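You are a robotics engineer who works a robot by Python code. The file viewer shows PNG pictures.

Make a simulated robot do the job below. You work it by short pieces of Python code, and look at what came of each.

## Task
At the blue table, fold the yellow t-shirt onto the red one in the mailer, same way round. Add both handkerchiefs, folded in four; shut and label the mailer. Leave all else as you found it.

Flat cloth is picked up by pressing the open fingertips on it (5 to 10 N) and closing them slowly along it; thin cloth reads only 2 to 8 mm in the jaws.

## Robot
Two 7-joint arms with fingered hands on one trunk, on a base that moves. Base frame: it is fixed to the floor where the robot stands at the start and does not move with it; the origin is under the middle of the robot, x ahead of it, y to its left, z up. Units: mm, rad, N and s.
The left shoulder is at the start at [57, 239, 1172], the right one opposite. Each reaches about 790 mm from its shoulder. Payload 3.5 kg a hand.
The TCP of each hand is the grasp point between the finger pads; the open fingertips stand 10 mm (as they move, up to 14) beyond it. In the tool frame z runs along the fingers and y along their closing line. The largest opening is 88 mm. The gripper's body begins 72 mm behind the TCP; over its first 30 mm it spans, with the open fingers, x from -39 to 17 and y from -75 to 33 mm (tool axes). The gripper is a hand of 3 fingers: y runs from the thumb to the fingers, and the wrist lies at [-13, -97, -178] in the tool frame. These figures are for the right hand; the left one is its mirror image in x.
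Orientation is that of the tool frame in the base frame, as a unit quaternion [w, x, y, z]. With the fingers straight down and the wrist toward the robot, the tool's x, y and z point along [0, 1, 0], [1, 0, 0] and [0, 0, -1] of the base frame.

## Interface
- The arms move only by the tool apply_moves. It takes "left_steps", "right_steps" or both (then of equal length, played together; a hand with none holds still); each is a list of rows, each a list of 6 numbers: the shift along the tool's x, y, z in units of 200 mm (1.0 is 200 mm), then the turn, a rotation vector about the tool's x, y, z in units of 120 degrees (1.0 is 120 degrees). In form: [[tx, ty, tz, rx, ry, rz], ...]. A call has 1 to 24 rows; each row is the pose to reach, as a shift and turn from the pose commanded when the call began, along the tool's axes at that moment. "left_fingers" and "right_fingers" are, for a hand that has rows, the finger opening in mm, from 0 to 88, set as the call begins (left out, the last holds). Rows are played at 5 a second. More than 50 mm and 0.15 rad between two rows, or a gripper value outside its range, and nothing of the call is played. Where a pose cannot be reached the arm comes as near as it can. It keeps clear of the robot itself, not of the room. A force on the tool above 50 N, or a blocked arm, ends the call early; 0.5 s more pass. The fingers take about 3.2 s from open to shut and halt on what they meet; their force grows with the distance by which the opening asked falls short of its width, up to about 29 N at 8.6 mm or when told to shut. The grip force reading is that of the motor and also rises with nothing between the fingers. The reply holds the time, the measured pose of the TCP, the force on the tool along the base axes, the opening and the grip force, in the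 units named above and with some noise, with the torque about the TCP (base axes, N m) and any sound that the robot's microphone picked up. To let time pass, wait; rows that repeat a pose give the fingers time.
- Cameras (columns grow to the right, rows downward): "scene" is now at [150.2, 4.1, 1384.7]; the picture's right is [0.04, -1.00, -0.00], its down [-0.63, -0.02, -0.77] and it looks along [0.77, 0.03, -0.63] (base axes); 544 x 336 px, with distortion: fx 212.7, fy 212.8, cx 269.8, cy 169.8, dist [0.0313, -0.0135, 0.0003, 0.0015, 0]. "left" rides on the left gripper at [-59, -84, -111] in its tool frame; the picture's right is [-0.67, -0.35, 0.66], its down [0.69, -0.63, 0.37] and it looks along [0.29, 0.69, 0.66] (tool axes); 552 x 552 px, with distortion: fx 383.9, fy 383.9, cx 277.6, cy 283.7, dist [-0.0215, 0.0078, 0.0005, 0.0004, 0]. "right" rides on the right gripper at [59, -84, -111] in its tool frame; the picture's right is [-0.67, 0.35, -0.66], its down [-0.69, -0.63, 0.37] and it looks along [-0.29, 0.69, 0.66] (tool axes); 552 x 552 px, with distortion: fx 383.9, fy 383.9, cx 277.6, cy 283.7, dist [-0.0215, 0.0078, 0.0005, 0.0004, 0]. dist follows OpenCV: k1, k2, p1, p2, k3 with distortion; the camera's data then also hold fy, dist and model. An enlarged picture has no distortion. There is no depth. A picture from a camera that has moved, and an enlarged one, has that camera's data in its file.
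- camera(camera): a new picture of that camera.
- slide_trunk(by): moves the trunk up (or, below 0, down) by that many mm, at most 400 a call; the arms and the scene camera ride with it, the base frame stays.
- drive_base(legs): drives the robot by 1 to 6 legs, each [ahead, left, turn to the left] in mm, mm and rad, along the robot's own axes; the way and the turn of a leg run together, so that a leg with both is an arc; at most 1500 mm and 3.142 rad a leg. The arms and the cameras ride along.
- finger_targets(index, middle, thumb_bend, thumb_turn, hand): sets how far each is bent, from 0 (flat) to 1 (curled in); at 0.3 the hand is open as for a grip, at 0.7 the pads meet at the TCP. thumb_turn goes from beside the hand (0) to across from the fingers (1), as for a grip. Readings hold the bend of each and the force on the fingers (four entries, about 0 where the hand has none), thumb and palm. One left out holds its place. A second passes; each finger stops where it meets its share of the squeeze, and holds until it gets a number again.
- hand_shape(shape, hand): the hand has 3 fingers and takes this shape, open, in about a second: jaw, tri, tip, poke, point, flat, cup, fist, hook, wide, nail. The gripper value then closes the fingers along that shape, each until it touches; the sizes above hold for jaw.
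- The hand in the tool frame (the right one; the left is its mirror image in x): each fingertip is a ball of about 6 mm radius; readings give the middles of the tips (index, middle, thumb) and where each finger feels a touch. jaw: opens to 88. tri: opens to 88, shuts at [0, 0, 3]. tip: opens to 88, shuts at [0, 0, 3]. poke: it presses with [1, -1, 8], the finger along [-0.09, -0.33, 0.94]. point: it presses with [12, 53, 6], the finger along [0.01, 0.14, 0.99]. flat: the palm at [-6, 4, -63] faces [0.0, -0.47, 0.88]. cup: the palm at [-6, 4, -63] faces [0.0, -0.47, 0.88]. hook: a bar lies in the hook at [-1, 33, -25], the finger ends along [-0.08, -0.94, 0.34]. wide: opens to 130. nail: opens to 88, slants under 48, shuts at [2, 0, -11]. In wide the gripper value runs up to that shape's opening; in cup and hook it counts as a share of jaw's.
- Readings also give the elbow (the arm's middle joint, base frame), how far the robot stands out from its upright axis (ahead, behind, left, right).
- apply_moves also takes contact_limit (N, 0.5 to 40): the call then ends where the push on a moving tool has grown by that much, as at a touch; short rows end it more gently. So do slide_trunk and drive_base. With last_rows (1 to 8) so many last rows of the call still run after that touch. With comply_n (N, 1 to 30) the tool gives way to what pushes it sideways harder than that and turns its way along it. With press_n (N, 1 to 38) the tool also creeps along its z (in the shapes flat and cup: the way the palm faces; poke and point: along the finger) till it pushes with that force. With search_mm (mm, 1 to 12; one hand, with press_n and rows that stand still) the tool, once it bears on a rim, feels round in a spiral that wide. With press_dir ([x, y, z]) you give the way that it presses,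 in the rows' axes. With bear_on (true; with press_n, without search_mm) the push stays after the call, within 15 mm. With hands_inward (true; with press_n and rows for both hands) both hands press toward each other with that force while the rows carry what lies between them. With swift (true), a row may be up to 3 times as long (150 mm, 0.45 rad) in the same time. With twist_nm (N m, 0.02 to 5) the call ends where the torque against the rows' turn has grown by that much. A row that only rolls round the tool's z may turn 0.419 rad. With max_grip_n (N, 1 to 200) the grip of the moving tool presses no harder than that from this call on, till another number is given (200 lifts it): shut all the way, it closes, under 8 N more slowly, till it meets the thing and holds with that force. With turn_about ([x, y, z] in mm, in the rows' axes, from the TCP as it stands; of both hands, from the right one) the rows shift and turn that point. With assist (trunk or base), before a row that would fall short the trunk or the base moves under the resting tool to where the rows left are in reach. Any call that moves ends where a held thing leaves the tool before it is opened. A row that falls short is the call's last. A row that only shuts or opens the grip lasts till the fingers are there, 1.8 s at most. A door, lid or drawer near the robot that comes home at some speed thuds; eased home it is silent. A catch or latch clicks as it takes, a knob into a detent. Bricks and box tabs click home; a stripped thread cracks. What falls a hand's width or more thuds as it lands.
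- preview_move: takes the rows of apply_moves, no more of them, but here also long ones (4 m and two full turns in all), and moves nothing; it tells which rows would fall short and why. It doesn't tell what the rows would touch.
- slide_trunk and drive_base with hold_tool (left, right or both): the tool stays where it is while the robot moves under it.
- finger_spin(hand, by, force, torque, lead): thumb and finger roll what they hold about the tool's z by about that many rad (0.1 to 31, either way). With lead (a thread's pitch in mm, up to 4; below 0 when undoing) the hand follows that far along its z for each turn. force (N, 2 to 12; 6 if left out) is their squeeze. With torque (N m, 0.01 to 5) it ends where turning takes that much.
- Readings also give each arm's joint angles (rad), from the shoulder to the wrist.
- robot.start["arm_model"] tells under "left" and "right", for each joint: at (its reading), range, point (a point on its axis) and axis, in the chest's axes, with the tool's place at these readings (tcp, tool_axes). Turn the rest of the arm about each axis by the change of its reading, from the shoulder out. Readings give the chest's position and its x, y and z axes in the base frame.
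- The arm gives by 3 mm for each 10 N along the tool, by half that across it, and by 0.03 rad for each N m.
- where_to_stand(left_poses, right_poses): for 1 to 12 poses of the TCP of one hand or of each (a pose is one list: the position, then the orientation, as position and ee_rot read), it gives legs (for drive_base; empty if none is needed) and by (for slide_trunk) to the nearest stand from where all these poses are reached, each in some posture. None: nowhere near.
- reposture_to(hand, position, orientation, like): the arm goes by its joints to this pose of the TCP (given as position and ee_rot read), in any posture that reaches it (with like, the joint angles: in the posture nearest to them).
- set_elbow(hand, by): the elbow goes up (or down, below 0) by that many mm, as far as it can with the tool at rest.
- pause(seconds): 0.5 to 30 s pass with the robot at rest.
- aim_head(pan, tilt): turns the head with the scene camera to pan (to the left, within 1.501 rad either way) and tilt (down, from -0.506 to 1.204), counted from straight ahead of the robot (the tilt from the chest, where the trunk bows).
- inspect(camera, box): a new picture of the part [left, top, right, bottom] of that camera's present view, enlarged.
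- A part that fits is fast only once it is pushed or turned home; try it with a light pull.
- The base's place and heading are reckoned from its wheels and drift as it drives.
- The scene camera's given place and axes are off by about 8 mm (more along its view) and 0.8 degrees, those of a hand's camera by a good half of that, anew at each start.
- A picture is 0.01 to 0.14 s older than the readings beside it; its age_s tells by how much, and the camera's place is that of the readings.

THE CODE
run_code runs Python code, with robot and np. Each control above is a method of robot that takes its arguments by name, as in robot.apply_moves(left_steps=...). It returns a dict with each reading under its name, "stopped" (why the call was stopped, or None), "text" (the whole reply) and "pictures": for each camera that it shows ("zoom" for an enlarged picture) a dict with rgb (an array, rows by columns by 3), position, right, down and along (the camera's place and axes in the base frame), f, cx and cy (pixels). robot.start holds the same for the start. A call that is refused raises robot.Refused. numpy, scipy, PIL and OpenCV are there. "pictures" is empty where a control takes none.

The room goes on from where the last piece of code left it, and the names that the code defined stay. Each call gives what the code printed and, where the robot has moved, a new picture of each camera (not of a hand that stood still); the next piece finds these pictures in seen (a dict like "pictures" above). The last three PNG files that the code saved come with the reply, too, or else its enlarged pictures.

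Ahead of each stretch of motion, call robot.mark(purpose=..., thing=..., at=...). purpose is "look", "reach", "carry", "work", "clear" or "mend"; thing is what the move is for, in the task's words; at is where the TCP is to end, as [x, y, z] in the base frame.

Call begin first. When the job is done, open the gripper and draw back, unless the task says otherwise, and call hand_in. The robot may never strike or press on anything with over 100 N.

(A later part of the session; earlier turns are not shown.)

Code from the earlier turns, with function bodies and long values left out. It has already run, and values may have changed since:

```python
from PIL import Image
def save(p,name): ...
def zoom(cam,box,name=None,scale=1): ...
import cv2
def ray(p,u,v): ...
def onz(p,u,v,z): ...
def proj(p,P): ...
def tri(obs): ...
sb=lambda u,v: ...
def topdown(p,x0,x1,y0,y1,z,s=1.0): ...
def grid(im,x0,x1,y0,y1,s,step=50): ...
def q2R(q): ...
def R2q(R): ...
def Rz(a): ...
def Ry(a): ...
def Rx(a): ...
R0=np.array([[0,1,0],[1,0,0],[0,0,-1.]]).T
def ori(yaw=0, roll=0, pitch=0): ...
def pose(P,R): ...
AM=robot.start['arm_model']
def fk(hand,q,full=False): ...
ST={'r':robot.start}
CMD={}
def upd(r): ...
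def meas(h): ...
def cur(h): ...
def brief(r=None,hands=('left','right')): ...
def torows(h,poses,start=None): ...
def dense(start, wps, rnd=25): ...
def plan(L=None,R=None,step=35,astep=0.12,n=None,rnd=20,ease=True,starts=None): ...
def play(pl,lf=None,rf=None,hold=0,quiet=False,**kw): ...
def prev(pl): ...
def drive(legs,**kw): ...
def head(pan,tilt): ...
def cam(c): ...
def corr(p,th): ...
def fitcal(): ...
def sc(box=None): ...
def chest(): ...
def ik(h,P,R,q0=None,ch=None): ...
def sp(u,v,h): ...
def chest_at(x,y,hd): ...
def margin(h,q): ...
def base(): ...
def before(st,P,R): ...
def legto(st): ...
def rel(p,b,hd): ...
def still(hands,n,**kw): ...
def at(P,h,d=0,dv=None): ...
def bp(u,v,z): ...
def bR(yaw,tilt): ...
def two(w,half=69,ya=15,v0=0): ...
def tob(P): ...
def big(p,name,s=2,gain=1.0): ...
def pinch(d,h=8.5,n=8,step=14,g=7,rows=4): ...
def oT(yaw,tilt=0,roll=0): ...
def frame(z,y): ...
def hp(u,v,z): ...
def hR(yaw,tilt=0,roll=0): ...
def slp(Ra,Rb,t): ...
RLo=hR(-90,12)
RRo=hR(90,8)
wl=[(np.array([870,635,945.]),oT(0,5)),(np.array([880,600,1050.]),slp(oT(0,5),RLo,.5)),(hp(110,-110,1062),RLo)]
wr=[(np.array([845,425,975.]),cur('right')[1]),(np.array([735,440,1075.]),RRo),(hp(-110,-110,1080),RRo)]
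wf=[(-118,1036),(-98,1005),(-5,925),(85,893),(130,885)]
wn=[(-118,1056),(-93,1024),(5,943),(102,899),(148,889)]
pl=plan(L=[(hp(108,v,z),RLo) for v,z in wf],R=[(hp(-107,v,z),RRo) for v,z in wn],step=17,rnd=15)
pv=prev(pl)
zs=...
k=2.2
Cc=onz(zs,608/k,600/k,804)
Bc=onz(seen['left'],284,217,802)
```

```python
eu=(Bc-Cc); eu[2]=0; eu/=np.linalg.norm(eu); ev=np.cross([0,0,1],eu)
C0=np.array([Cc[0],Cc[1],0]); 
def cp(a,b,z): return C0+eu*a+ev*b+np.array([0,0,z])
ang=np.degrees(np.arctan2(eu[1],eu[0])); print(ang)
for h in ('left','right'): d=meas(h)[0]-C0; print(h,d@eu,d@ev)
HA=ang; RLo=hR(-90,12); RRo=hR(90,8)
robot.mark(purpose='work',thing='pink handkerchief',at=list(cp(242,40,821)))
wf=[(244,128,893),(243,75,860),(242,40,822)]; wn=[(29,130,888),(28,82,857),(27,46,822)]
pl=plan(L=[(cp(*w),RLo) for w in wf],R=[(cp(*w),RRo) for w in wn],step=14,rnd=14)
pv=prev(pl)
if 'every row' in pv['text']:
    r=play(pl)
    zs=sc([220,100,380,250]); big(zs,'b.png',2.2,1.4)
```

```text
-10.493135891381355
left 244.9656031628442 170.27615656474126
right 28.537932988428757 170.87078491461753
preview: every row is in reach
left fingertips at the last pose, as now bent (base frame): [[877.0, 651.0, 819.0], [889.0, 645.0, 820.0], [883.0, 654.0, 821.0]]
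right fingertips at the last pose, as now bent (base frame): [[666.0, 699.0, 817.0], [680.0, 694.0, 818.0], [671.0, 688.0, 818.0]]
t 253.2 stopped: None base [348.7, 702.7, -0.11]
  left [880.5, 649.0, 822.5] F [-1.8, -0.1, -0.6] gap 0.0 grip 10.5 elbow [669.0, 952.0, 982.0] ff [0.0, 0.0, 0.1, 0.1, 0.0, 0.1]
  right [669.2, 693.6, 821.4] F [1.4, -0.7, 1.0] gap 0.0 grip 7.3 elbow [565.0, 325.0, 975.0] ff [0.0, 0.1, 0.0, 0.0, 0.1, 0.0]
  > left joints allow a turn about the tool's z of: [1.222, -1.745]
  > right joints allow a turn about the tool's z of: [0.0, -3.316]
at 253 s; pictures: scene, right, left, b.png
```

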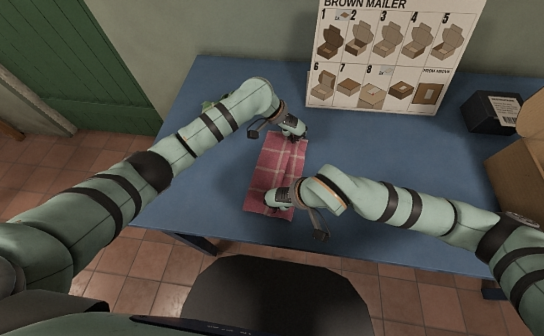

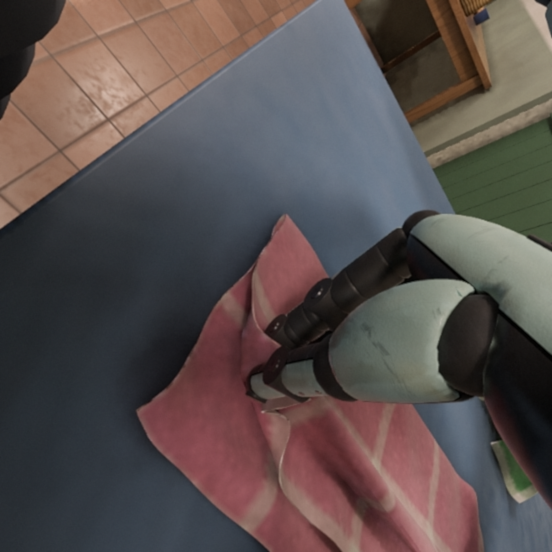

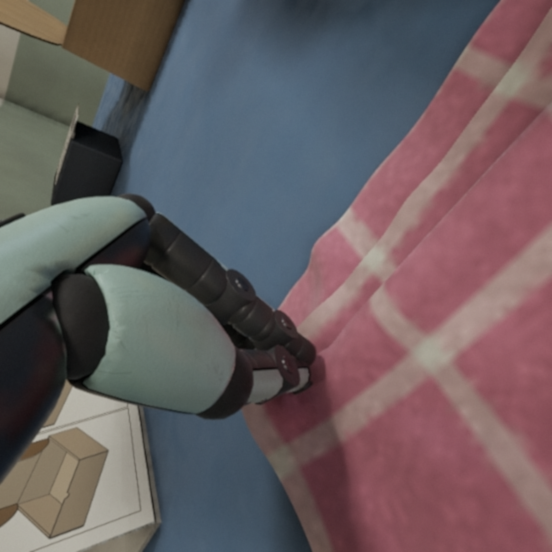

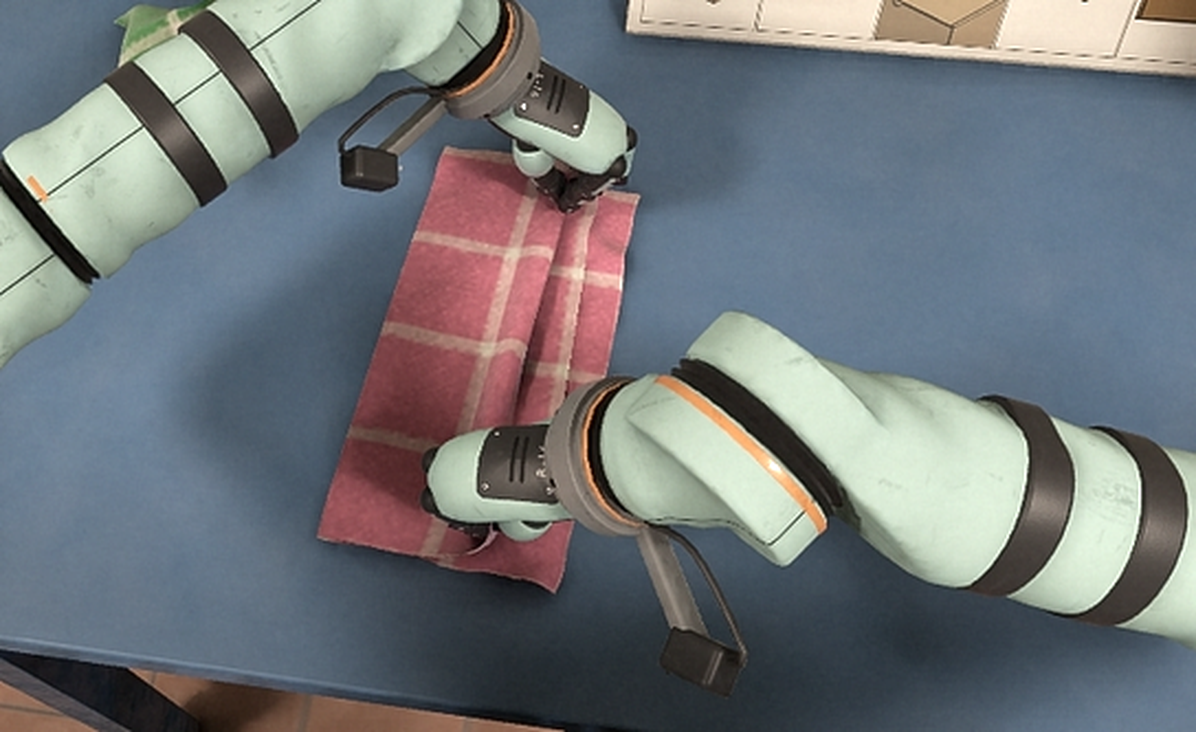

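```python
r=play(plan(L=[(cp(242,35,819.5),RLo)],R=[(cp(27,42,819),RRo)],n=2,ease=False),quiet=True)
r=play(plan(L=[(cp(242,33,819),RLo)],R=[(cp(27,39,818),RRo)],n=2,ease=False),lf=16,rf=16,quiet=True,max_grip_n=20)
pl=plan(L=[(cp(242,15,818.5),RLo),(cp(242,-12,819),RLo),(cp(240,-20,870),RLo)],R=[(cp(26,15,817.5),RRo),(cp(24,-22,818),RRo),(cp(30,-40,870),RRo)],step=13,rnd=8)
r=play(pl,quiet=True)
robot.mark(purpose='reach',thing='pink handkerchief',at=list(cp(125,190,890)))
pl=plan(L=[(cp(200,110,895),hR(-60)),(cp(125,205,890),hR(-22))],R=[(cp(70,-60,885),hR(55)),(cp(115,-70,890),hR(22))],step=32,astep=0.13,rnd=25)
pv=prev(pl); r=play(pl,lf=60,rf=60)
zs=sc([220,110,340,235]); big(zs,'b.png',2.2,1.4)
B=(600,960,560,840)
Image.fromarray(grid(topdown(zs,*B,804,2.5),*B,2.5,50)).save('a.png')
```

```text
preview: right hand would fall short: row 6, 7, 8, 9, 10, 11, 12 (row 6: joint 5, 7 at its end (1 is at the shoulder); short by 3.0 mm and 0.07 rad; another posture of the arm reaches the last pose; with assist the robot looks for a place from which the rows are in reach)
left fingertips at the last pose, as now bent (base frame): [[804.0, 821.0, 887.0], [811.0, 833.0, 887.0], [782.0, 841.0, 888.0]]
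right fingertips at the last pose, as now bent (base frame): [[748.0, 572.0, 887.0], [751.0, 558.0, 887.0], [721.0, 561.0, 887.0]]
t 259.2 stopped: None base [348.7, 702.7, -0.11]
  left [847.6, 731.1, 894.3] F [0.4, -1.2, -1.4] gap 58.7 grip 0.0 elbow [651.0, 1044.0, 991.0] ff [0.0, 0.0, 0.1, 0.0, 0.0, 0.0]
  right [692.5, 581.9, 884.1] F [0.7, 1.1, 1.8] gap 61.4 grip 0.1 elbow [501.0, 262.0, 979.0] ff [0.0, 0.1, 0.1, 0.1, 0.0, 0.0]
  > right hand out of reach, approached as far as the arm can: row 6 (row 6: joint 5, 7 at its end (1 is at the shoulder); short by 3.0 mm and 0.07 rad)
  > left joints allow a turn about the tool's z of: [4.363, -2.094]
  > right joints allow a turn about the tool's z of: [0.0, -5.236]
at 259 s; pictures: scene, right, left, b.png, a.png
```

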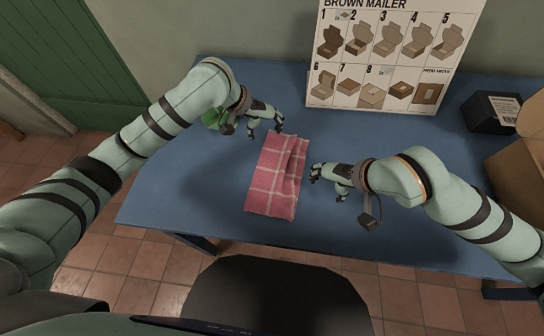

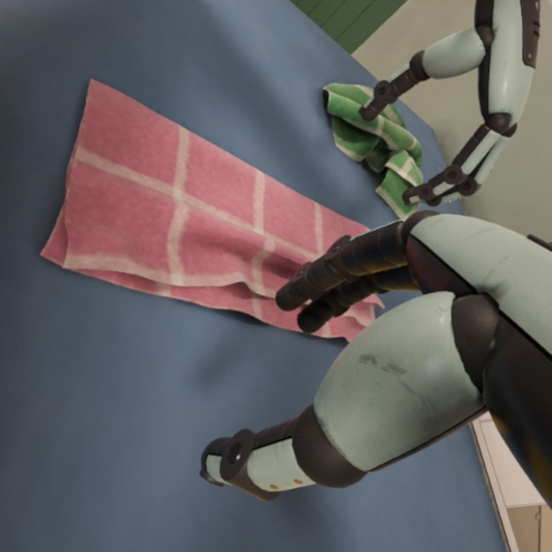

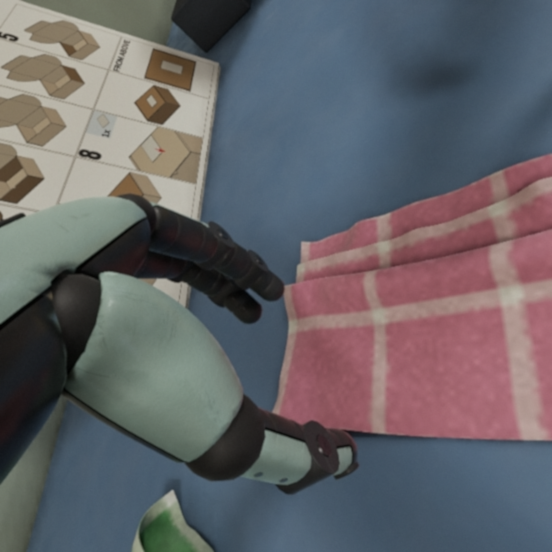

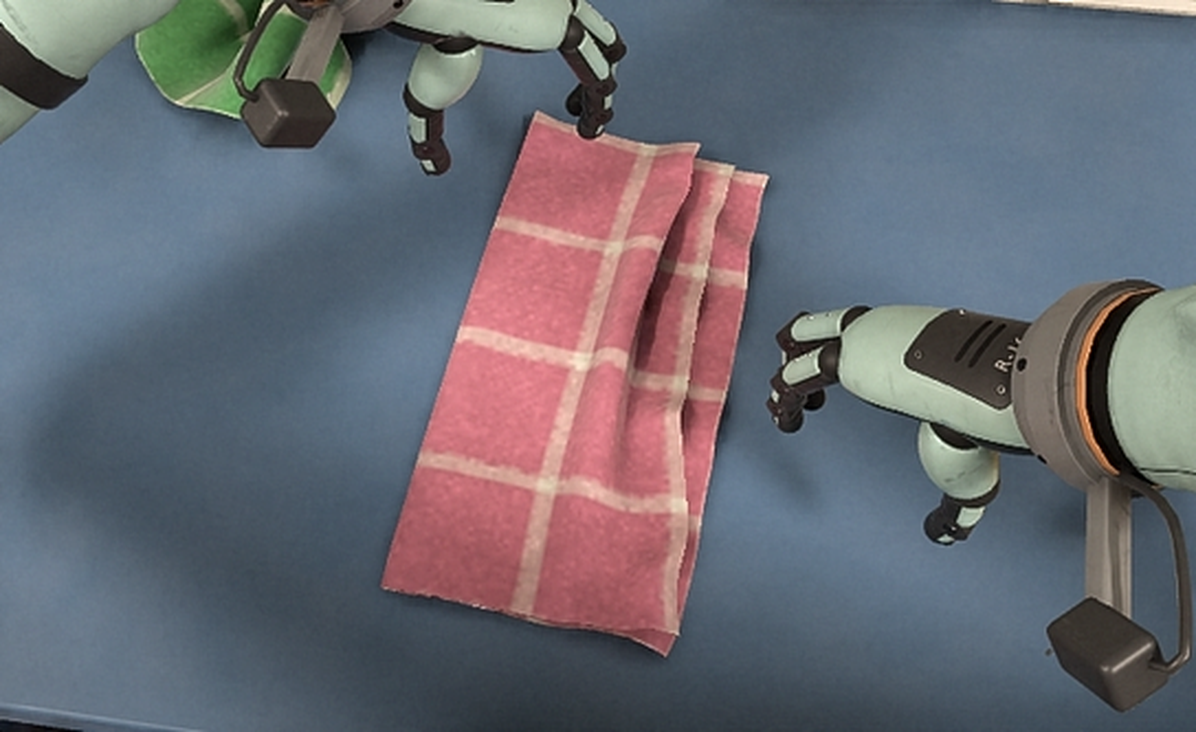

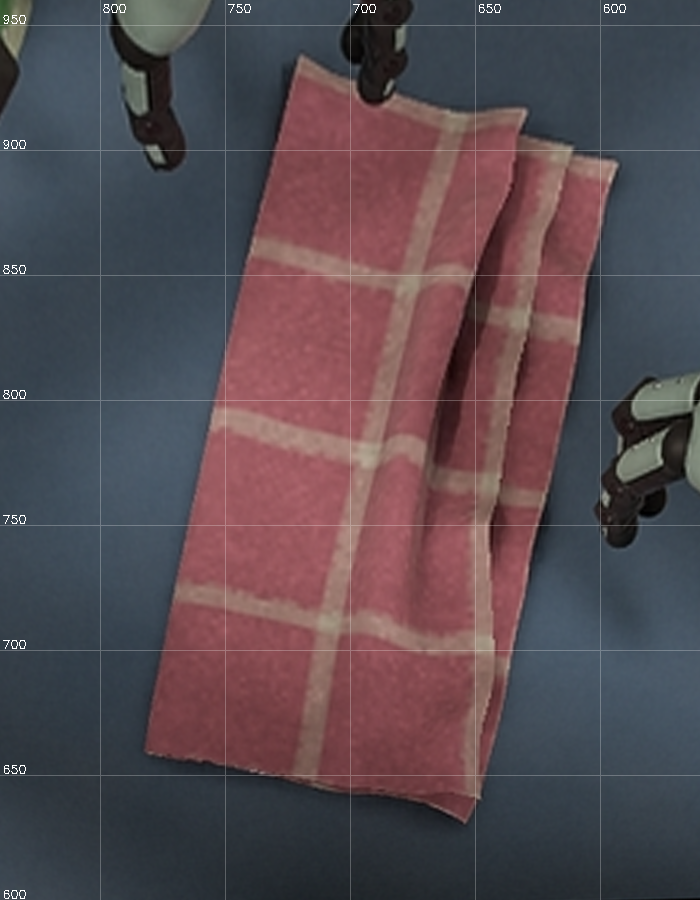

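```python
print(ST['r']['right_joint angles'])
def cab(P): d=np.asarray(P)-C0; return round(float(d@eu),1),round(float(d@ev),1)
print([cab([x,y,0]) for x,y in ((896,594),(902,612),(915,631),(833,632),(835,650),(845,676),(830,609))])
RLs=hR(-90,5)
robot.mark(purpose='work',thing='pink handkerchief',at=list(cp(222,50,811)))
CMD.clear()
r=play(plan(L=[(cp(224,52,850),RLs),(cp(224,48,832),RLs)],step=22),lf=38,quiet=True); print(r['left_finger_gap'])
big(zoom('left',[200,220,500,520]),'a.png',1.4,1.3)
P,R=meas('left'); print([cab(t) for t in (R@np.array(r['left_fingertips']).T).T+P])
```

```text
[0.559, 0.787, -0.716, 2.354, -2.854, 1.567, 3.009]
[(268.2, -11.1), (270.8, 7.7), (280.1, 28.7), (199.3, 14.8), (198.0, 32.8), (203.1, 60.2), (200.6, -8.4)]
38.1
[(219.5, 22.1), (233.5, 23.1), (224.9, 72.3)]
at 261 s; pictures: scene, left, a.png
```

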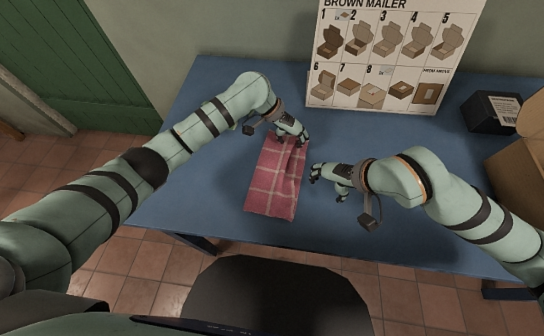

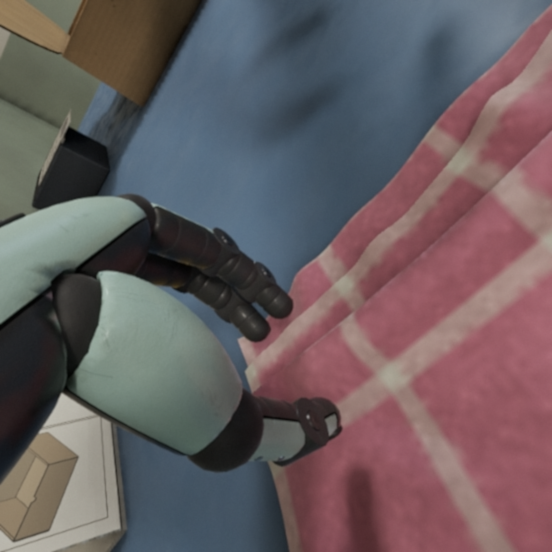

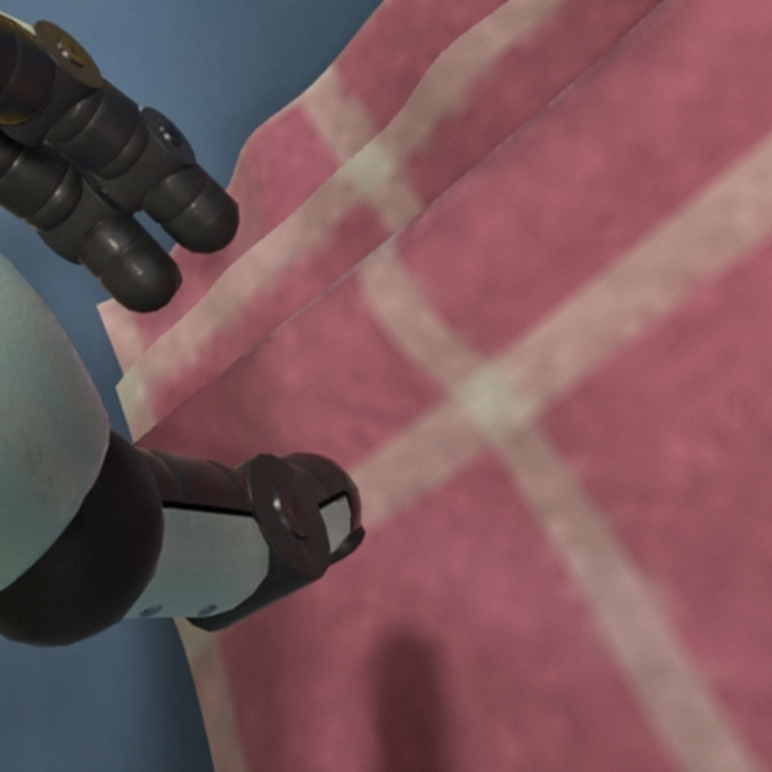

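```python
r=play(plan(L=[(cp(224,47,811.0),RLs)],step=10),hold=1); print(r['left_fingertips'])
r=play({'left':[(cp(224,b,811.0),RLs) for b in (44,40,37,36,36)]},lf=60); print(r['left_fingertips'])
robot.mark(purpose='clear',thing='pink handkerchief',at=list(cp(150,200,890)))
pl=plan(L=[(cp(224,38,845),RLs),(cp(190,130,885),hR(-60)),(cp(135,200,890),hR(-22))],step=30,astep=0.13,rnd=15)
r=play(pl,quiet=True)
zs=sc([220,110,340,235]); big(zs,'b.png',2.2,1.4)
B=(600,960,560,840)
Image.fromarray(grid(topdown(zs,*B,804,2.5),*B,2.5,50)).save('a.png')
```

```text
t 262.1 stopped: None base [348.7, 702.7, -0.11]
  left [863.6, 658.9, 811.3] F [-0.7, -0.8, 0.1] gap 38.1 grip 0.0 elbow [668.0, 955.0, 981.0] ff [0.0, 0.1, 0.1, 0.1, 0.0, 0.0]
  > left joints allow a turn about the tool's z of: [1.047, -1.92]
[[-4.9, 25.6, 3.5], [9.2, 24.6, 3.1], [0.7, -24.6, 2.6]]
t 263.2 stopped: None base [348.7, 702.7, -0.11]
  left [861.0, 648.4, 811.3] F [-1.0, 0.8, -0.5] gap 59.0 grip 0.0 elbow [669.0, 948.0, 982.0] ff [0.0, 0.1, 0.0, 0.1, 0.0, 0.0]
  > left joints allow a turn about the tool's z of: [0.873, -1.92]
[[-5.6, 37.4, 3.0], [8.5, 35.2, 3.2], [-0.2, -37.0, 2.8]]
at 266 s; pictures: scene, left, b.png, a.png
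```

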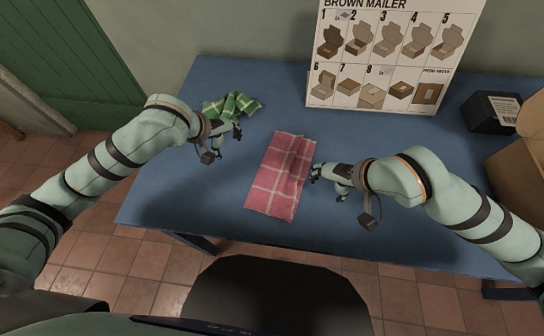

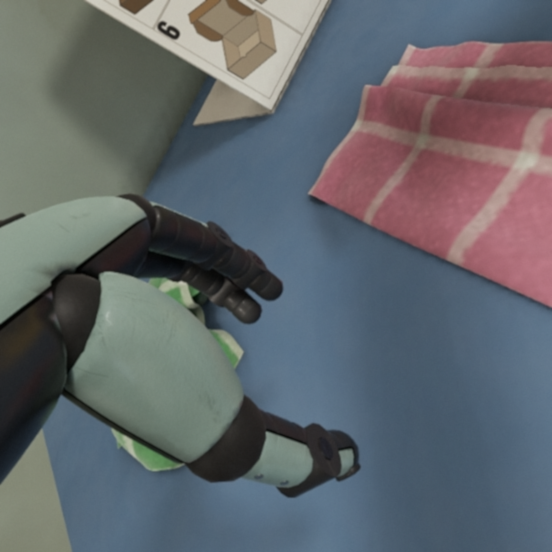

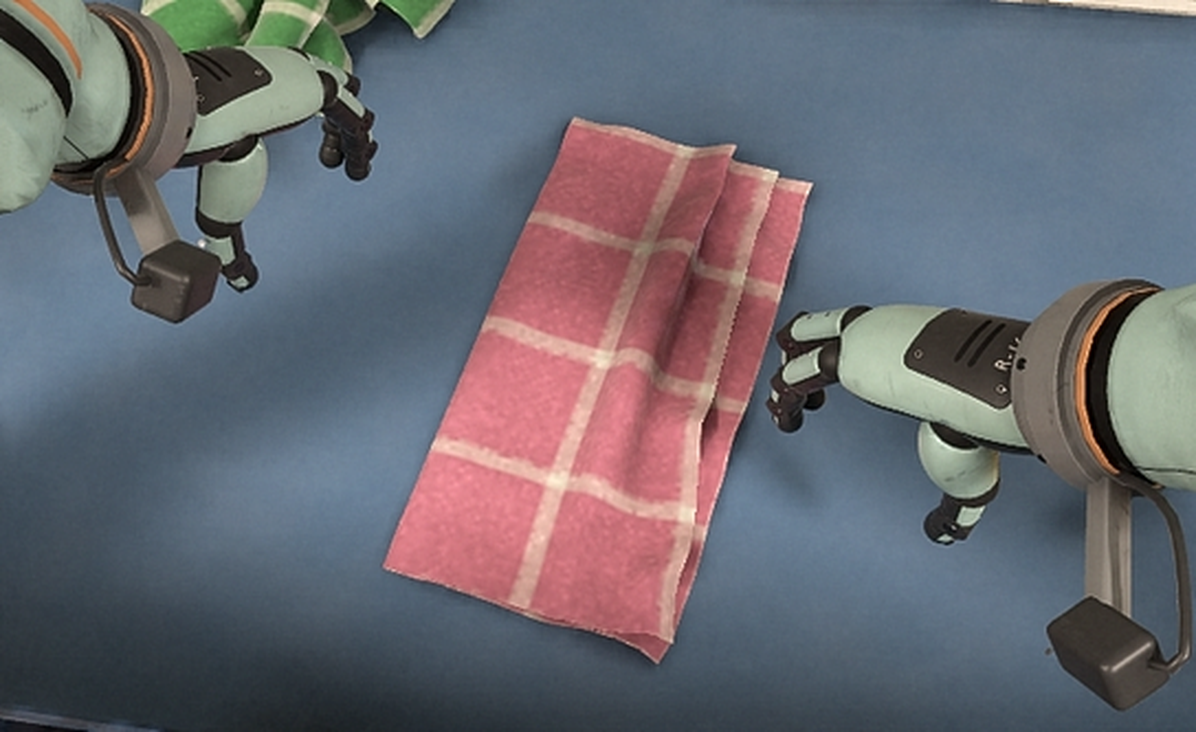

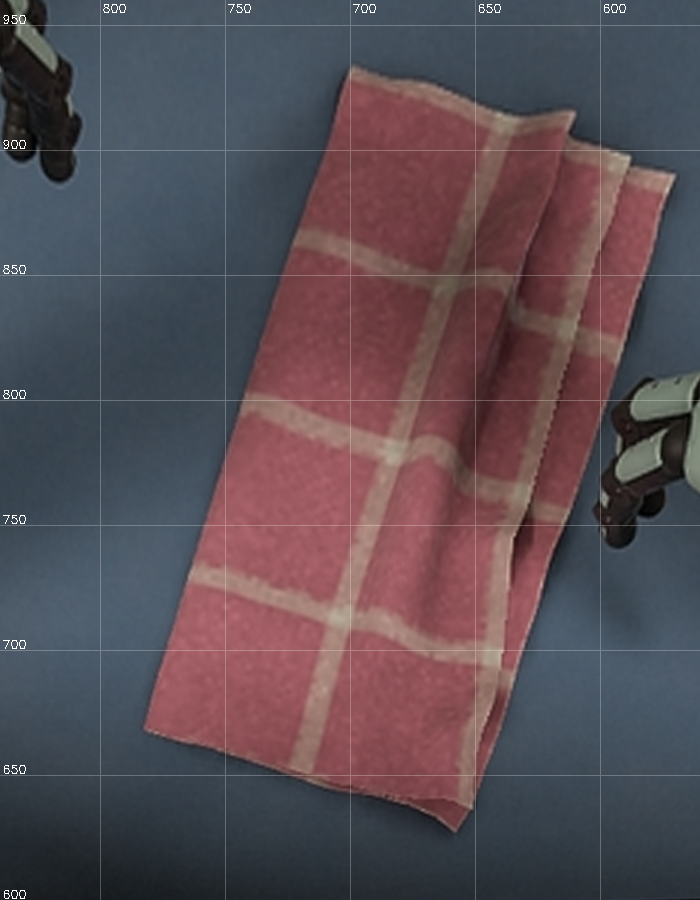

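```python
p=cam('scene')
big(p,'s.png',2)
```

```text
at 266 s; pictures: s.png
```

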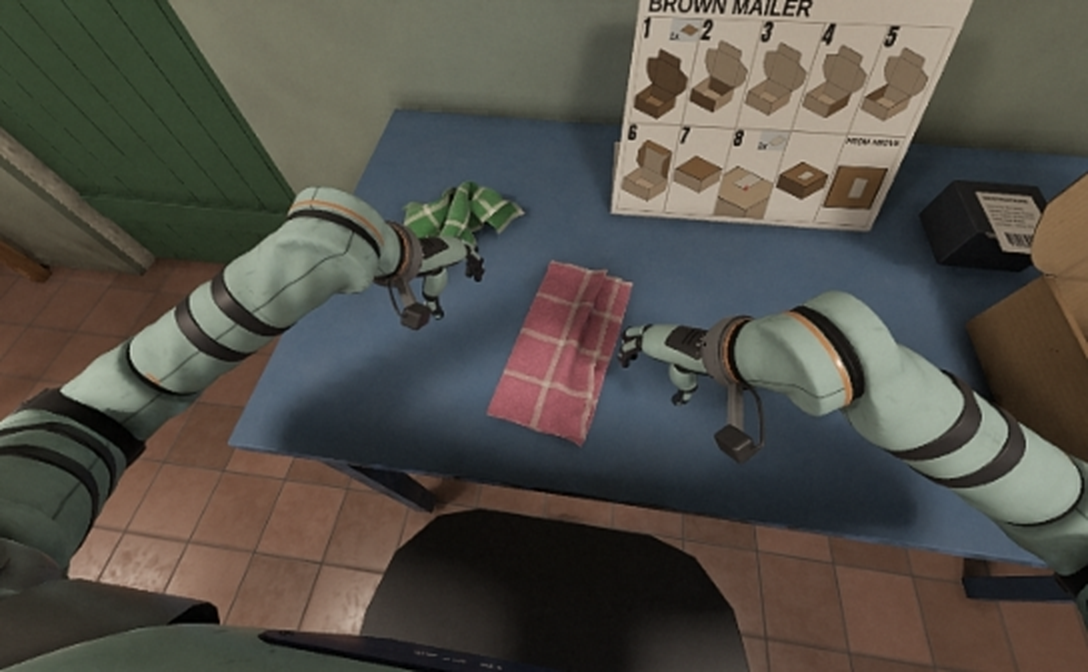

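```python
p=sc([225,115,335,235]); big(p,'a.png',1.5)
td=topdown(p,600,980,520,840,804,2.2)
Image.fromarray(td).save('b.png')
print(ST['r']['text'])
print(R0)
```

```text
t: 266.0
left_position: [804.0, 826.1, 890.8]
left_ee_rot: [0.002, 0.877, 0.48, 0.001]
left_ft_force: [1.4, -2.2, -0.4]
left_wrist_torque: [0.1, 0.16, 0.02]
left_finger_gap: 58.7
left_gripper_force: 0.0
left_shape: jaw
left_bend: [0.42, 0.43, 0.44, 0.99]
left_finger forces: [0.0, 0.0, 0.1, 0.1, 0.0, 0.0]
left_fingertips: [[-5.3, 36.3, 3.3], [8.5, 35.2, 3.2], [-0.2, -37.0, 2.8]]
left_joint angles: [0.487, 0.812, -0.471, 2.206, 1.164, -1.642, 0.981]
left_elbow: [578.0, 1118.0, 979.0]
right_position: [692.3, 582.3, 884.2]
right_ee_rot: [0.001, 0.368, 0.93, 0.0]
right_ft_force: [1.4, 0.4, 2.0]
right_wrist_torque: [-0.11, -0.12, 0.21]
right_finger_gap: 61.4
right_gripper_force: 0.1
right_shape: jaw
right_bend: [0.43, 0.43, 0.42, 0.99]
right_finger forces: [0.1, 0.0, 0.0, 0.0, 0.0, 0.0]
right_fingertips: [[4.6, 34.8, 4.1], [-10.0, 35.1, 2.7], [0.0, -36.2, 3.6]]
right_joint angles: [0.56, 0.787, -0.716, 2.354, -2.852, 1.567, 3.007]
right_elbow: [501.0, 262.0, 979.0]
left joints allow a turn about the tool's z of: [4.887, -1.047]
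trunk travel left (down, up): [-249.0, 206.0]
robot x, y, heading: [348.7, 702.7, -0.11]
stands out: [500.0, 260.0, 510.0, 500.0]
chest position: [356.9, 704.3, 1172.4]
chest axes: [[0.9874, -0.1085, -0.1152], [0.1092, 0.994, -0.0002], [0.1146, -0.0124, 0.9933]]
head pan, tilt: [0.15, 0.948]
[[ 0.  1.  0.]
 [ 1.  0.  0.]
 [ 0.  0. -1.]]
at 266 s; pictures: a.png, b.png
```

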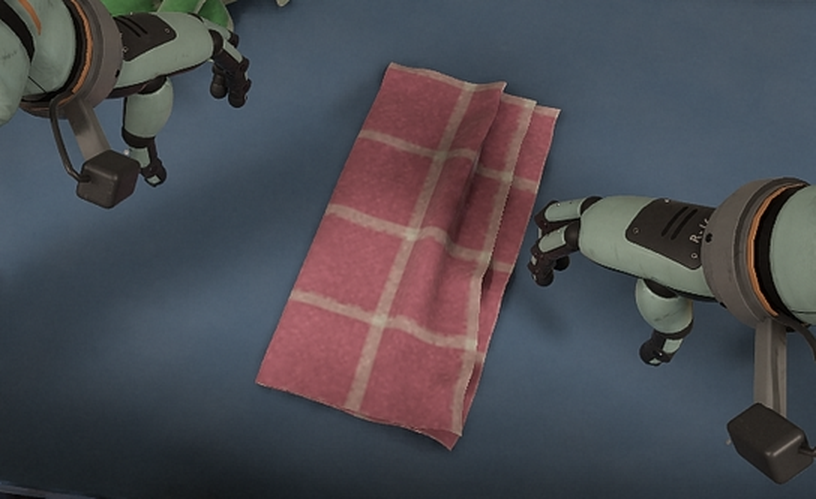

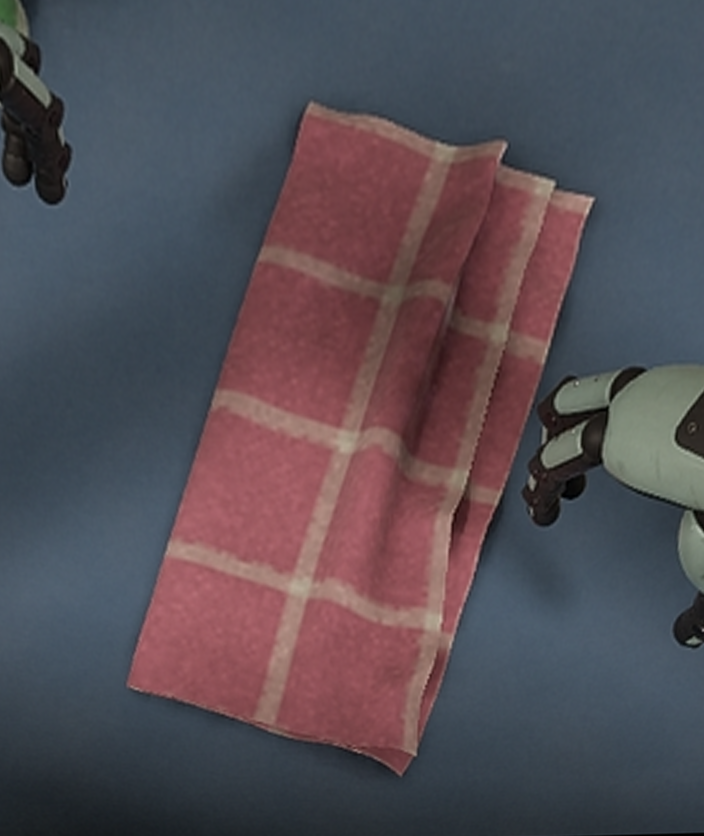

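```python
for k in ('range','at','axis','point'): print(k,np.round(AM['right'][k],3).tolist())
print(AM['right']['tcp'],AM['right']['tool_axes'])
C0=np.array([777,679,0.]); HA=-16.5
eu=Rz(HA)@np.array([1,0,0.]); ev=Rz(HA)@np.array([0,1,0.])
q0=np.array(ST['r']['right_joint angles'])
C,A=chest()
for P,R in [(cp(0,-45,900),ori(HA+5)),(cp(0,-40,812),ori(HA+25)),(cp(-30,-90,980),ori(HA+20))]:
    for like in ([0.56,0.2,-0.87,2.18,1.37,-1.92,0.4],[0.361,-0.147,0.162,2.405,0.897,-2.566,0.867],[0.487,0.812,-0.471,2.206,1.164,-1.642,0.981]):
        q,e,el,wr=ik('right',P,R,like); print(np.round(P),np.round(q,2),round(e,2),np.round(el),np.round(wr))
```

```text
range [[-1.152, 2.967], [-0.401, 2.566], [-2.566, 2.566], [0.035, 2.513], [-2.862, 2.862], [-2.862, 2.862], [-3.002, 3.002]]
at [0.361, -0.147, 0.162, 2.405, 0.897, -2.565, 0.868]
axis [[-0.001, -0.955, 0.295], [-0.935, -0.104, -0.34], [0.321, 0.164, -0.933], [0.0, -0.985, -0.172], [0.399, -0.158, 0.903], [0.82, -0.564, 0.093], [0.69, -0.003, -0.724]]
point [[37.1, -173.3, 0.9], [44.2, -240.4, 2.1], [73.2, -225.6, -82.1], [168.2, -192.7, -269.6], [231.1, -205.2, -198.4], [308.7, -235.9, -22.8], [346.6, -236.0, -62.6]]
[425.5, -223.6, -188.2] [[0.0055, 1.0, 0.0016], [0.9933, -0.0056, 0.1152], [0.1152, 0.001, -0.9933]]
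[764. 636. 900.] [ 0.4 -0.2 -0.5  2.   0.4 -2.3  1.4] 0.01 [481. 524. 894.] [ 667.  643. 1078.]
[764. 636. 900.] [ 0.4 -0.2 -0.5  2.   0.4 -2.3  1.3] 0.01 [475. 534. 894.] [ 667.  643. 1078.]
[764. 636. 900.] [ 0.5 -0.1 -0.6  2.   0.6 -2.4  1.6] 0.01 [501. 494. 896.] [ 667.  643. 1078.]
[766. 641. 812.] [ 0.4  0.1 -0.7  1.9  0.5 -1.8  1.1] 0.01 [476. 431. 886.] [672. 614. 990.]
[766. 641. 812.] [ 0.3 -0.  -0.5  1.9  0.4 -1.8  0.9] 0.01 [446. 478. 876.] [672. 614. 990.]
[766. 641. 812.] [ 0.5  0.3 -0.8  1.9  0.6 -1.8  1.3] 0.01 [511. 390. 908.] [672. 614. 990.]
[723. 601. 980.] [ 0.4 -0.4 -0.3  2.4  0.8 -2.8  1.2] 0.02 [479. 580. 912.] [ 627.  583. 1158.]
[723. 601. 980.] [ 0.4 -0.4 -0.3  2.4  0.8 -2.8  1.2] 0.01 [479. 580. 912.] [ 627.  583. 1158.]
[723. 601. 980.] [ 1.1  0.7 -1.   2.4  1.6 -2.3  2.3] 0.02 [ 626.  307. 1077.] [ 627.  583. 1158.]
at 266 s; pictures: none, as the robot has not moved
```

```python
np.set_printoptions(precision=2,suppress=True)
def simpath(h,q0,q1,n=9):
    C,A=chest()
    for t in np.linspace(0,1,n):
        q=np.array(q0)*(1-t)+np.array(q1)*t
        P,R,pts,ax=fk(h,q,True); P=C+A@P; R=A@R
        camp=P+R@np.array([59 if h=='right' else -59,-84,-111])
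        print(round(t,2),np.round(P),'z',np.round(R[:,2],2),'cam',np.round(camp),'elb',np.round(C+A@pts[3]),'wr',np.round(C+A@pts[5]))
Pt=cp(-10,-110,900); Rt=ori(HA+15)
q1,e,el,wr=ik('right',Pt,Rt,[0.5,0.6,-0.8,2.1,0.8,-1.8,1.2]); print(Pt,q1,e)
simpath('right',q0,q1)
```

```text
[736.17 576.37 900.  ] [ 0.44  0.24 -0.55  2.28  0.91 -2.39  1.54] 0.010200532291612894
0.0 [690. 583. 886.] z [ 0.  0. -1.] cam [589. 561. 997.] elb [501. 262. 978.] wr [ 632.  503. 1064.]
0.12 [669. 672. 944.] z [ 0.07  0.42 -0.91] cam [ 576.  576. 1015.] elb [502. 277. 964.] wr [ 633.  512. 1064.]
0.25 [ 662.  721. 1042.] z [ 0.12  0.81 -0.58] cam [ 575.  597. 1043.] elb [502. 293. 951.] wr [ 634.  521. 1065.]
0.38 [ 692.  712. 1136.] z [ 0.28  0.95 -0.15] cam [ 589.  616. 1081.] elb [501. 310. 939.] wr [ 635.  530. 1067.]
0.5 [ 756.  662. 1174.] z [0.56 0.82 0.07] cam [ 622.  624. 1115.] elb [500. 327. 928.] wr [ 636.  538. 1068.]
0.62 [ 817.  612. 1134.] z [ 0.79  0.6  -0.09] cam [ 667.  624. 1122.] elb [498. 345. 918.] wr [ 636.  546. 1070.]
0.75 [ 835.  587. 1042.] z [ 0.75  0.42 -0.51] cam [ 699.  627. 1094.] elb [495. 364. 909.] wr [ 637.  553. 1073.]
0.88 [798. 582. 952.] z [ 0.4   0.26 -0.88] cam [ 694.  637. 1047.] elb [493. 383. 902.] wr [ 638.  560. 1075.]
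1.0 [736. 576. 900.] z [-0.  0. -1.] cam [ 654.  638. 1011.] elb [489. 402. 895.] wr [ 639.  566. 1078.]
at 266 s; pictures: none, as the robot has not moved
```

```python
print(ST['r']['t'])
Pt=cp(5,-75,895); Rt=ori(HA+8)
q1,e,el,wr=ik('right',Pt,Rt,[0.5,0.5,-0.8,2.1,0.8,-1.9,1.3]); print(Pt,q1,e,el)
robot.mark(purpose='mend',thing='pink handkerchief',at=[float(x) for x in Pt])
try:
    r=upd(robot.reposture_to(hand='right',position=[float(x) for x in Pt],orientation=[float(x) for x in R2q(Rt)],like=[float(x) for x in q1]))
    CMD.pop('right',None); brief(r); print(r['right_joint angles'])
except robot.Refused as ex:
    print('refused',ex)
```

```text
266.0
[760.49 605.67 895.  ] [ 0.48  0.08 -0.57  2.13  0.73 -2.4   1.58] 0.006913751425676354 [500.67 451.31 894.38]
t 270.1 stopped: None base [348.7, 702.7, -0.11]
  left [804.0, 826.3, 890.1] F [0.1, -1.7, -0.6] gap 58.7 grip 0.0 elbow [578.0, 1118.0, 979.0] ff [0.0, 0.0, 0.1, 0.0, 0.1, 0.0]
  right [760.9, 606.2, 894.8] F [0.4, 1.1, 3.1] gap 61.4 grip 0.0 elbow [535.0, 402.0, 919.0] ff [0.0, 0.1, 0.1, 0.1, 0.0, 0.0]
[0.606, 0.265, -0.696, 2.143, 0.97, -2.463, 1.874]
at 270 s; pictures: scene, right
```

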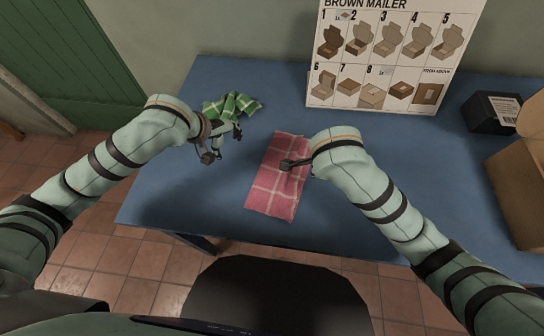

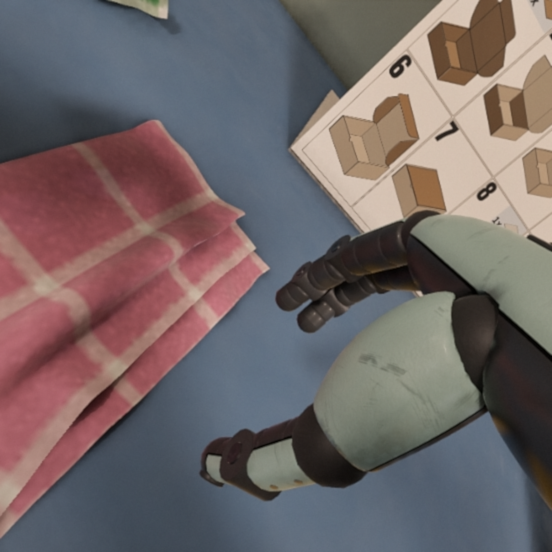

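```python
def clothview(p,a0,a1,b0,b1,z,s=2.5,step=20):
    aa=np.arange(a1,a0,-1/s); bb=np.arange(b1,b0,-1/s)
    Aa,Bb=np.meshgrid(aa,bb,indexing='ij')
    P=C0[None]+Aa.ravel()[:,None]*eu+Bb.ravel()[:,None]*ev+np.array([0,0,z])
    uv=proj(p,P).reshape(Aa.shape+(2,)).astype(np.float32)
    dep=((P-p['position'])@p['along']).reshape(Aa.shape); uv[dep<10]=-100
    im=cv2.remap(np.asarray(p['rgb']),uv[...,0],uv[...,1],cv2.INTER_CUBIC)
    return grid(im,a0,a1,b0,b1,s,step)
pr=cam('right'); pl_=cam('left'); ps=sc([225,115,335,235])
ims=[clothview(q,-160,160,-100,100,804,2.2) for q in (pl_,ps,pr)]
Image.fromarray(np.hstack(ims)).save('a.png')
```

```text
at 270 s; pictures: a.png
```

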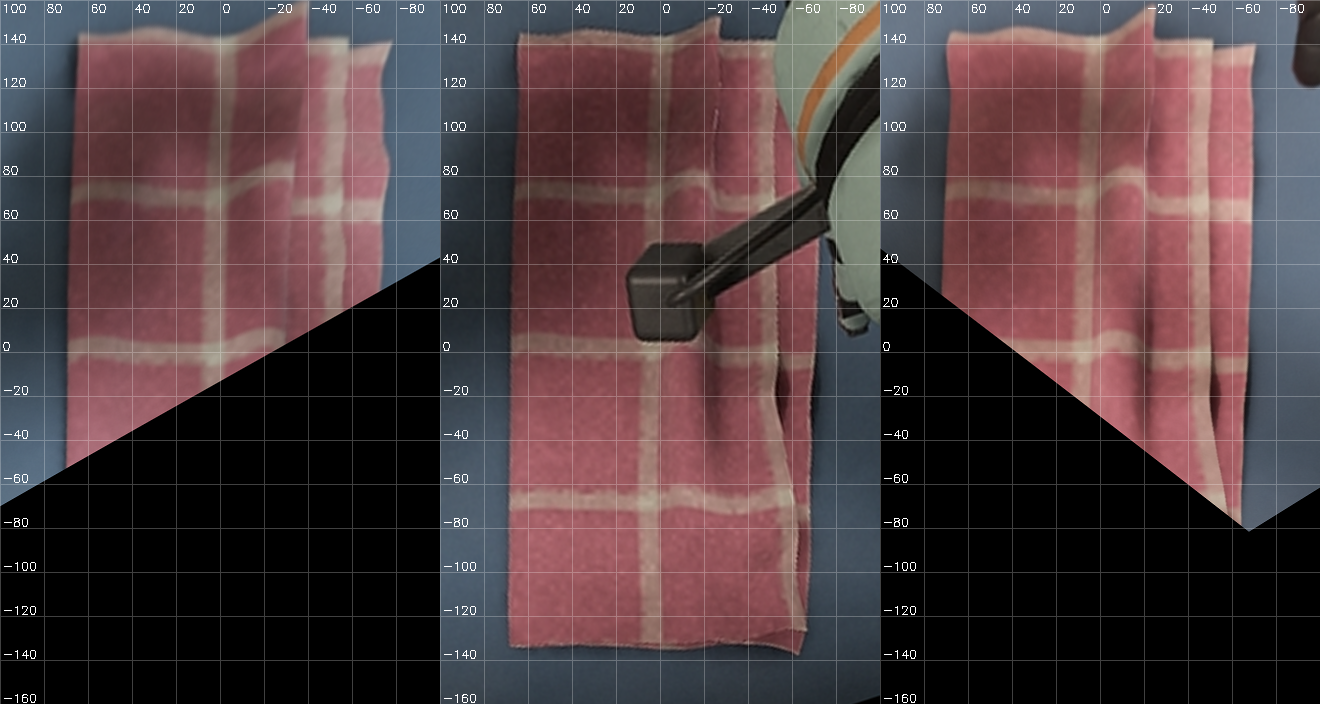

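```python
PL=cp(58,40,811); RL=ori(HA-42)
PR=cp(58,-39,811); RR=ori(HA+8)
def campos(h,P,R): return P+R@np.array([59 if h=='right' else -59,-84,-111])
print(np.linalg.norm(campos('left',PL,RL)-campos('right',PR,RR)))
up=np.array([0,0,1.])
pl=plan(L=[(PL+up*30,RL),(PL,RL)],R=[(PR+up*30,RR),(PR,RR)],step=28)
pv=prev(pl)
if 'every row' in pv['text']:
    robot.mark(purpose='reach',thing='pink handkerchief',at=[float(x) for x in PR])
    r=play(pl,lf=50,rf=70,quiet=True)
    r=still(('left','right'),2,press_n=6)
    print(r['left_fingertips'],r['right_fingertips'])
```

```text
45.8468685296847
preview: every row is in reach
left fingertips at the last pose, as now bent (base frame): [[858.0, 668.0, 808.0], [870.0, 676.0, 808.0], [825.0, 732.0, 809.0]]
right fingertips at the last pose, as now bent (base frame): [[858.0, 624.0, 808.0], [856.0, 609.0, 808.0], [785.0, 630.0, 808.0]]
t 272.7 stopped: None base [348.7, 702.7, -0.11]
  left [843.9, 700.8, 810.5] F [0.0, -1.1, 5.2] gap 49.3 grip 0.0 elbow [628.0, 1016.0, 955.0] ff [0.0, 0.1, 0.0, 0.0, 0.1, 0.0]
  right [821.1, 625.2, 811.1] F [-0.2, 0.5, 4.8] gap 71.5 grip 0.0 elbow [565.0, 390.0, 942.0] ff [0.1, 0.0, 0.1, 0.1, 0.0, 0.0]
  > left joints allow a turn about the tool's z of: [2.094, -0.698]
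  > right joints allow a turn about the tool's z of: [0.524, -4.189]
[[-5.7, 31.6, 3.0], [9.9, 31.7, 2.7], [0.2, -30.6, 2.1]] [[4.9, 39.7, 4.5], [-9.1, 40.5, 2.3], [-0.3, -42.5, 3.3]]
at 273 s; pictures: scene, right, left
```

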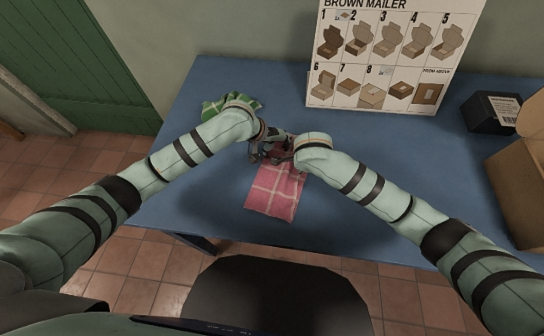

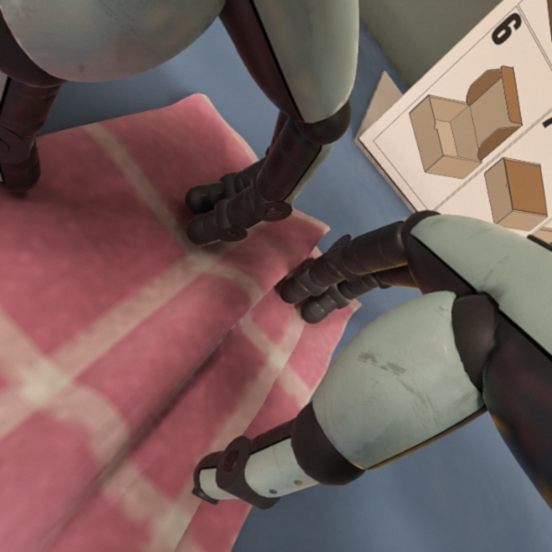

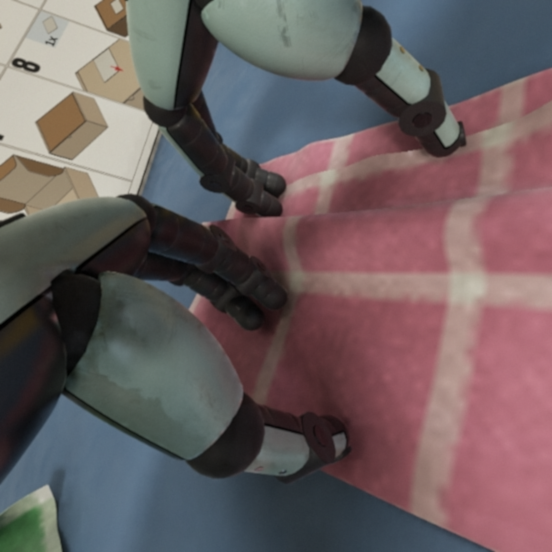

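```python
P0,R0_=meas('right'); PL0,RL0=meas('left')
robot.mark(purpose='work',thing='pink handkerchief',at=[float(x) for x in P0-ev*17])
ds=[0,3,7,11,15,17]
pl={'left':[(PL0,RL0)]*len(ds),'right':[(P0-ev*d,R0_) for d in ds]}
r=play(pl,press_n=7)
print(cab(meas('right')[0]),cab(meas('left')[0]))
```

```text
t 274.4 stopped: None base [348.7, 702.7, -0.11]
  left [843.9, 700.7, 810.6] F [-0.4, -2.4, 6.8] gap 49.3 grip 0.0 elbow [628.0, 1016.0, 955.0] ff [0.0, 0.1, 0.0, 0.0, 0.1, 0.0]
  right [816.6, 610.1, 811.0] F [1.8, 3.9, 8.1] gap 71.7 grip 0.0 elbow [557.0, 376.0, 942.0] ff [0.1, 0.0, 0.0, 0.0, 0.0, 0.0]
  > left joints allow a turn about the tool's z of: [2.094, -0.873]
  > right joints allow a turn about the tool's z of: [0.873, -4.363]
(57.5, -54.8) (58.0, 39.8)
at 274 s; pictures: scene, right
```

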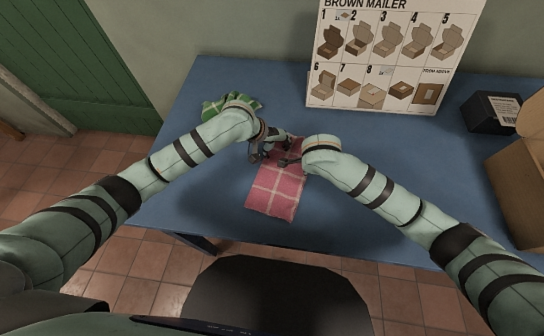

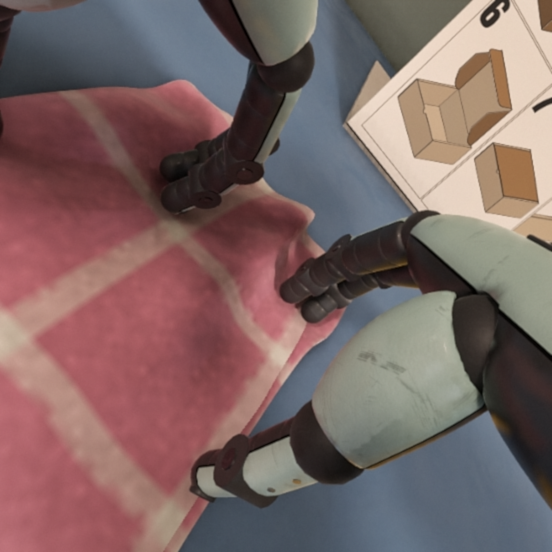

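```python
PL=cp(-3,35,826); RL=ori(HA-18,-9)
PR=cp(-3,-34,826); RR=ori(HA+18,9)
print(np.linalg.norm(campos('left',PL,RL)-campos('right',PR,RR)))
P0,R0_=meas('right'); PL0,RL0=meas('left')
pl=plan(L=[(PL0+up*22,RL0),(PL+up*8+eu*12,RL),(PL,RL)],R=[(P0+up*22,R0_),(PR+up*8+eu*12,RR),(PR,RR)],step=22,rnd=10)
print(min(np.linalg.norm(campos('left',*a)-campos('right',*b)) for a,b in zip(pl['left'],pl['right'])))
pv=prev(pl)
if 'every row' in pv['text']:
    robot.mark(purpose='reach',thing='pink handkerchief',at=[float(x) for x in PR-up*15])
    r=play(pl,lf=58,rf=58)
    pr=cam('right'); pl_=cam('left'); ps=sc([225,115,335,235])
    ims=[clothview(q,-160,160,-100,100,804,2.2) for q in (pl_,ps,pr)]
    Image.fromarray(np.hstack(ims)).save('a.png')
```

```text
43.100577884388315
43.100577884388315
preview: every row is in reach
left fingertips at the last pose, as now bent (base frame): [[806.0, 691.0, 821.0], [814.0, 703.0, 819.0], [757.0, 731.0, 822.0]]
right fingertips at the last pose, as now bent (base frame): [[806.0, 652.0, 821.0], [806.0, 638.0, 820.0], [723.0, 646.0, 822.0]]
t 276.3 stopped: None base [348.7, 702.7, -0.11]
  left [783.8, 713.8, 823.6] F [1.2, -1.0, -0.2] gap 57.4 grip 0.1 elbow [575.0, 1035.0, 924.0] ff [0.0, 0.0, 0.0, 0.1, 0.1, 0.0]
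  right [764.5, 645.8, 823.8] F [0.3, 0.0, 1.6] gap 61.8 grip 0.1 elbow [534.0, 358.0, 932.0] ff [0.1, 0.0, 0.1, 0.0, 0.1, 0.0]
  > left joints allow a turn about the tool's z of: [4.887, -1.047]
  > right joints allow a turn about the tool's z of: [0.873, -4.538]
at 276 s; pictures: scene, right, left, a.png
```

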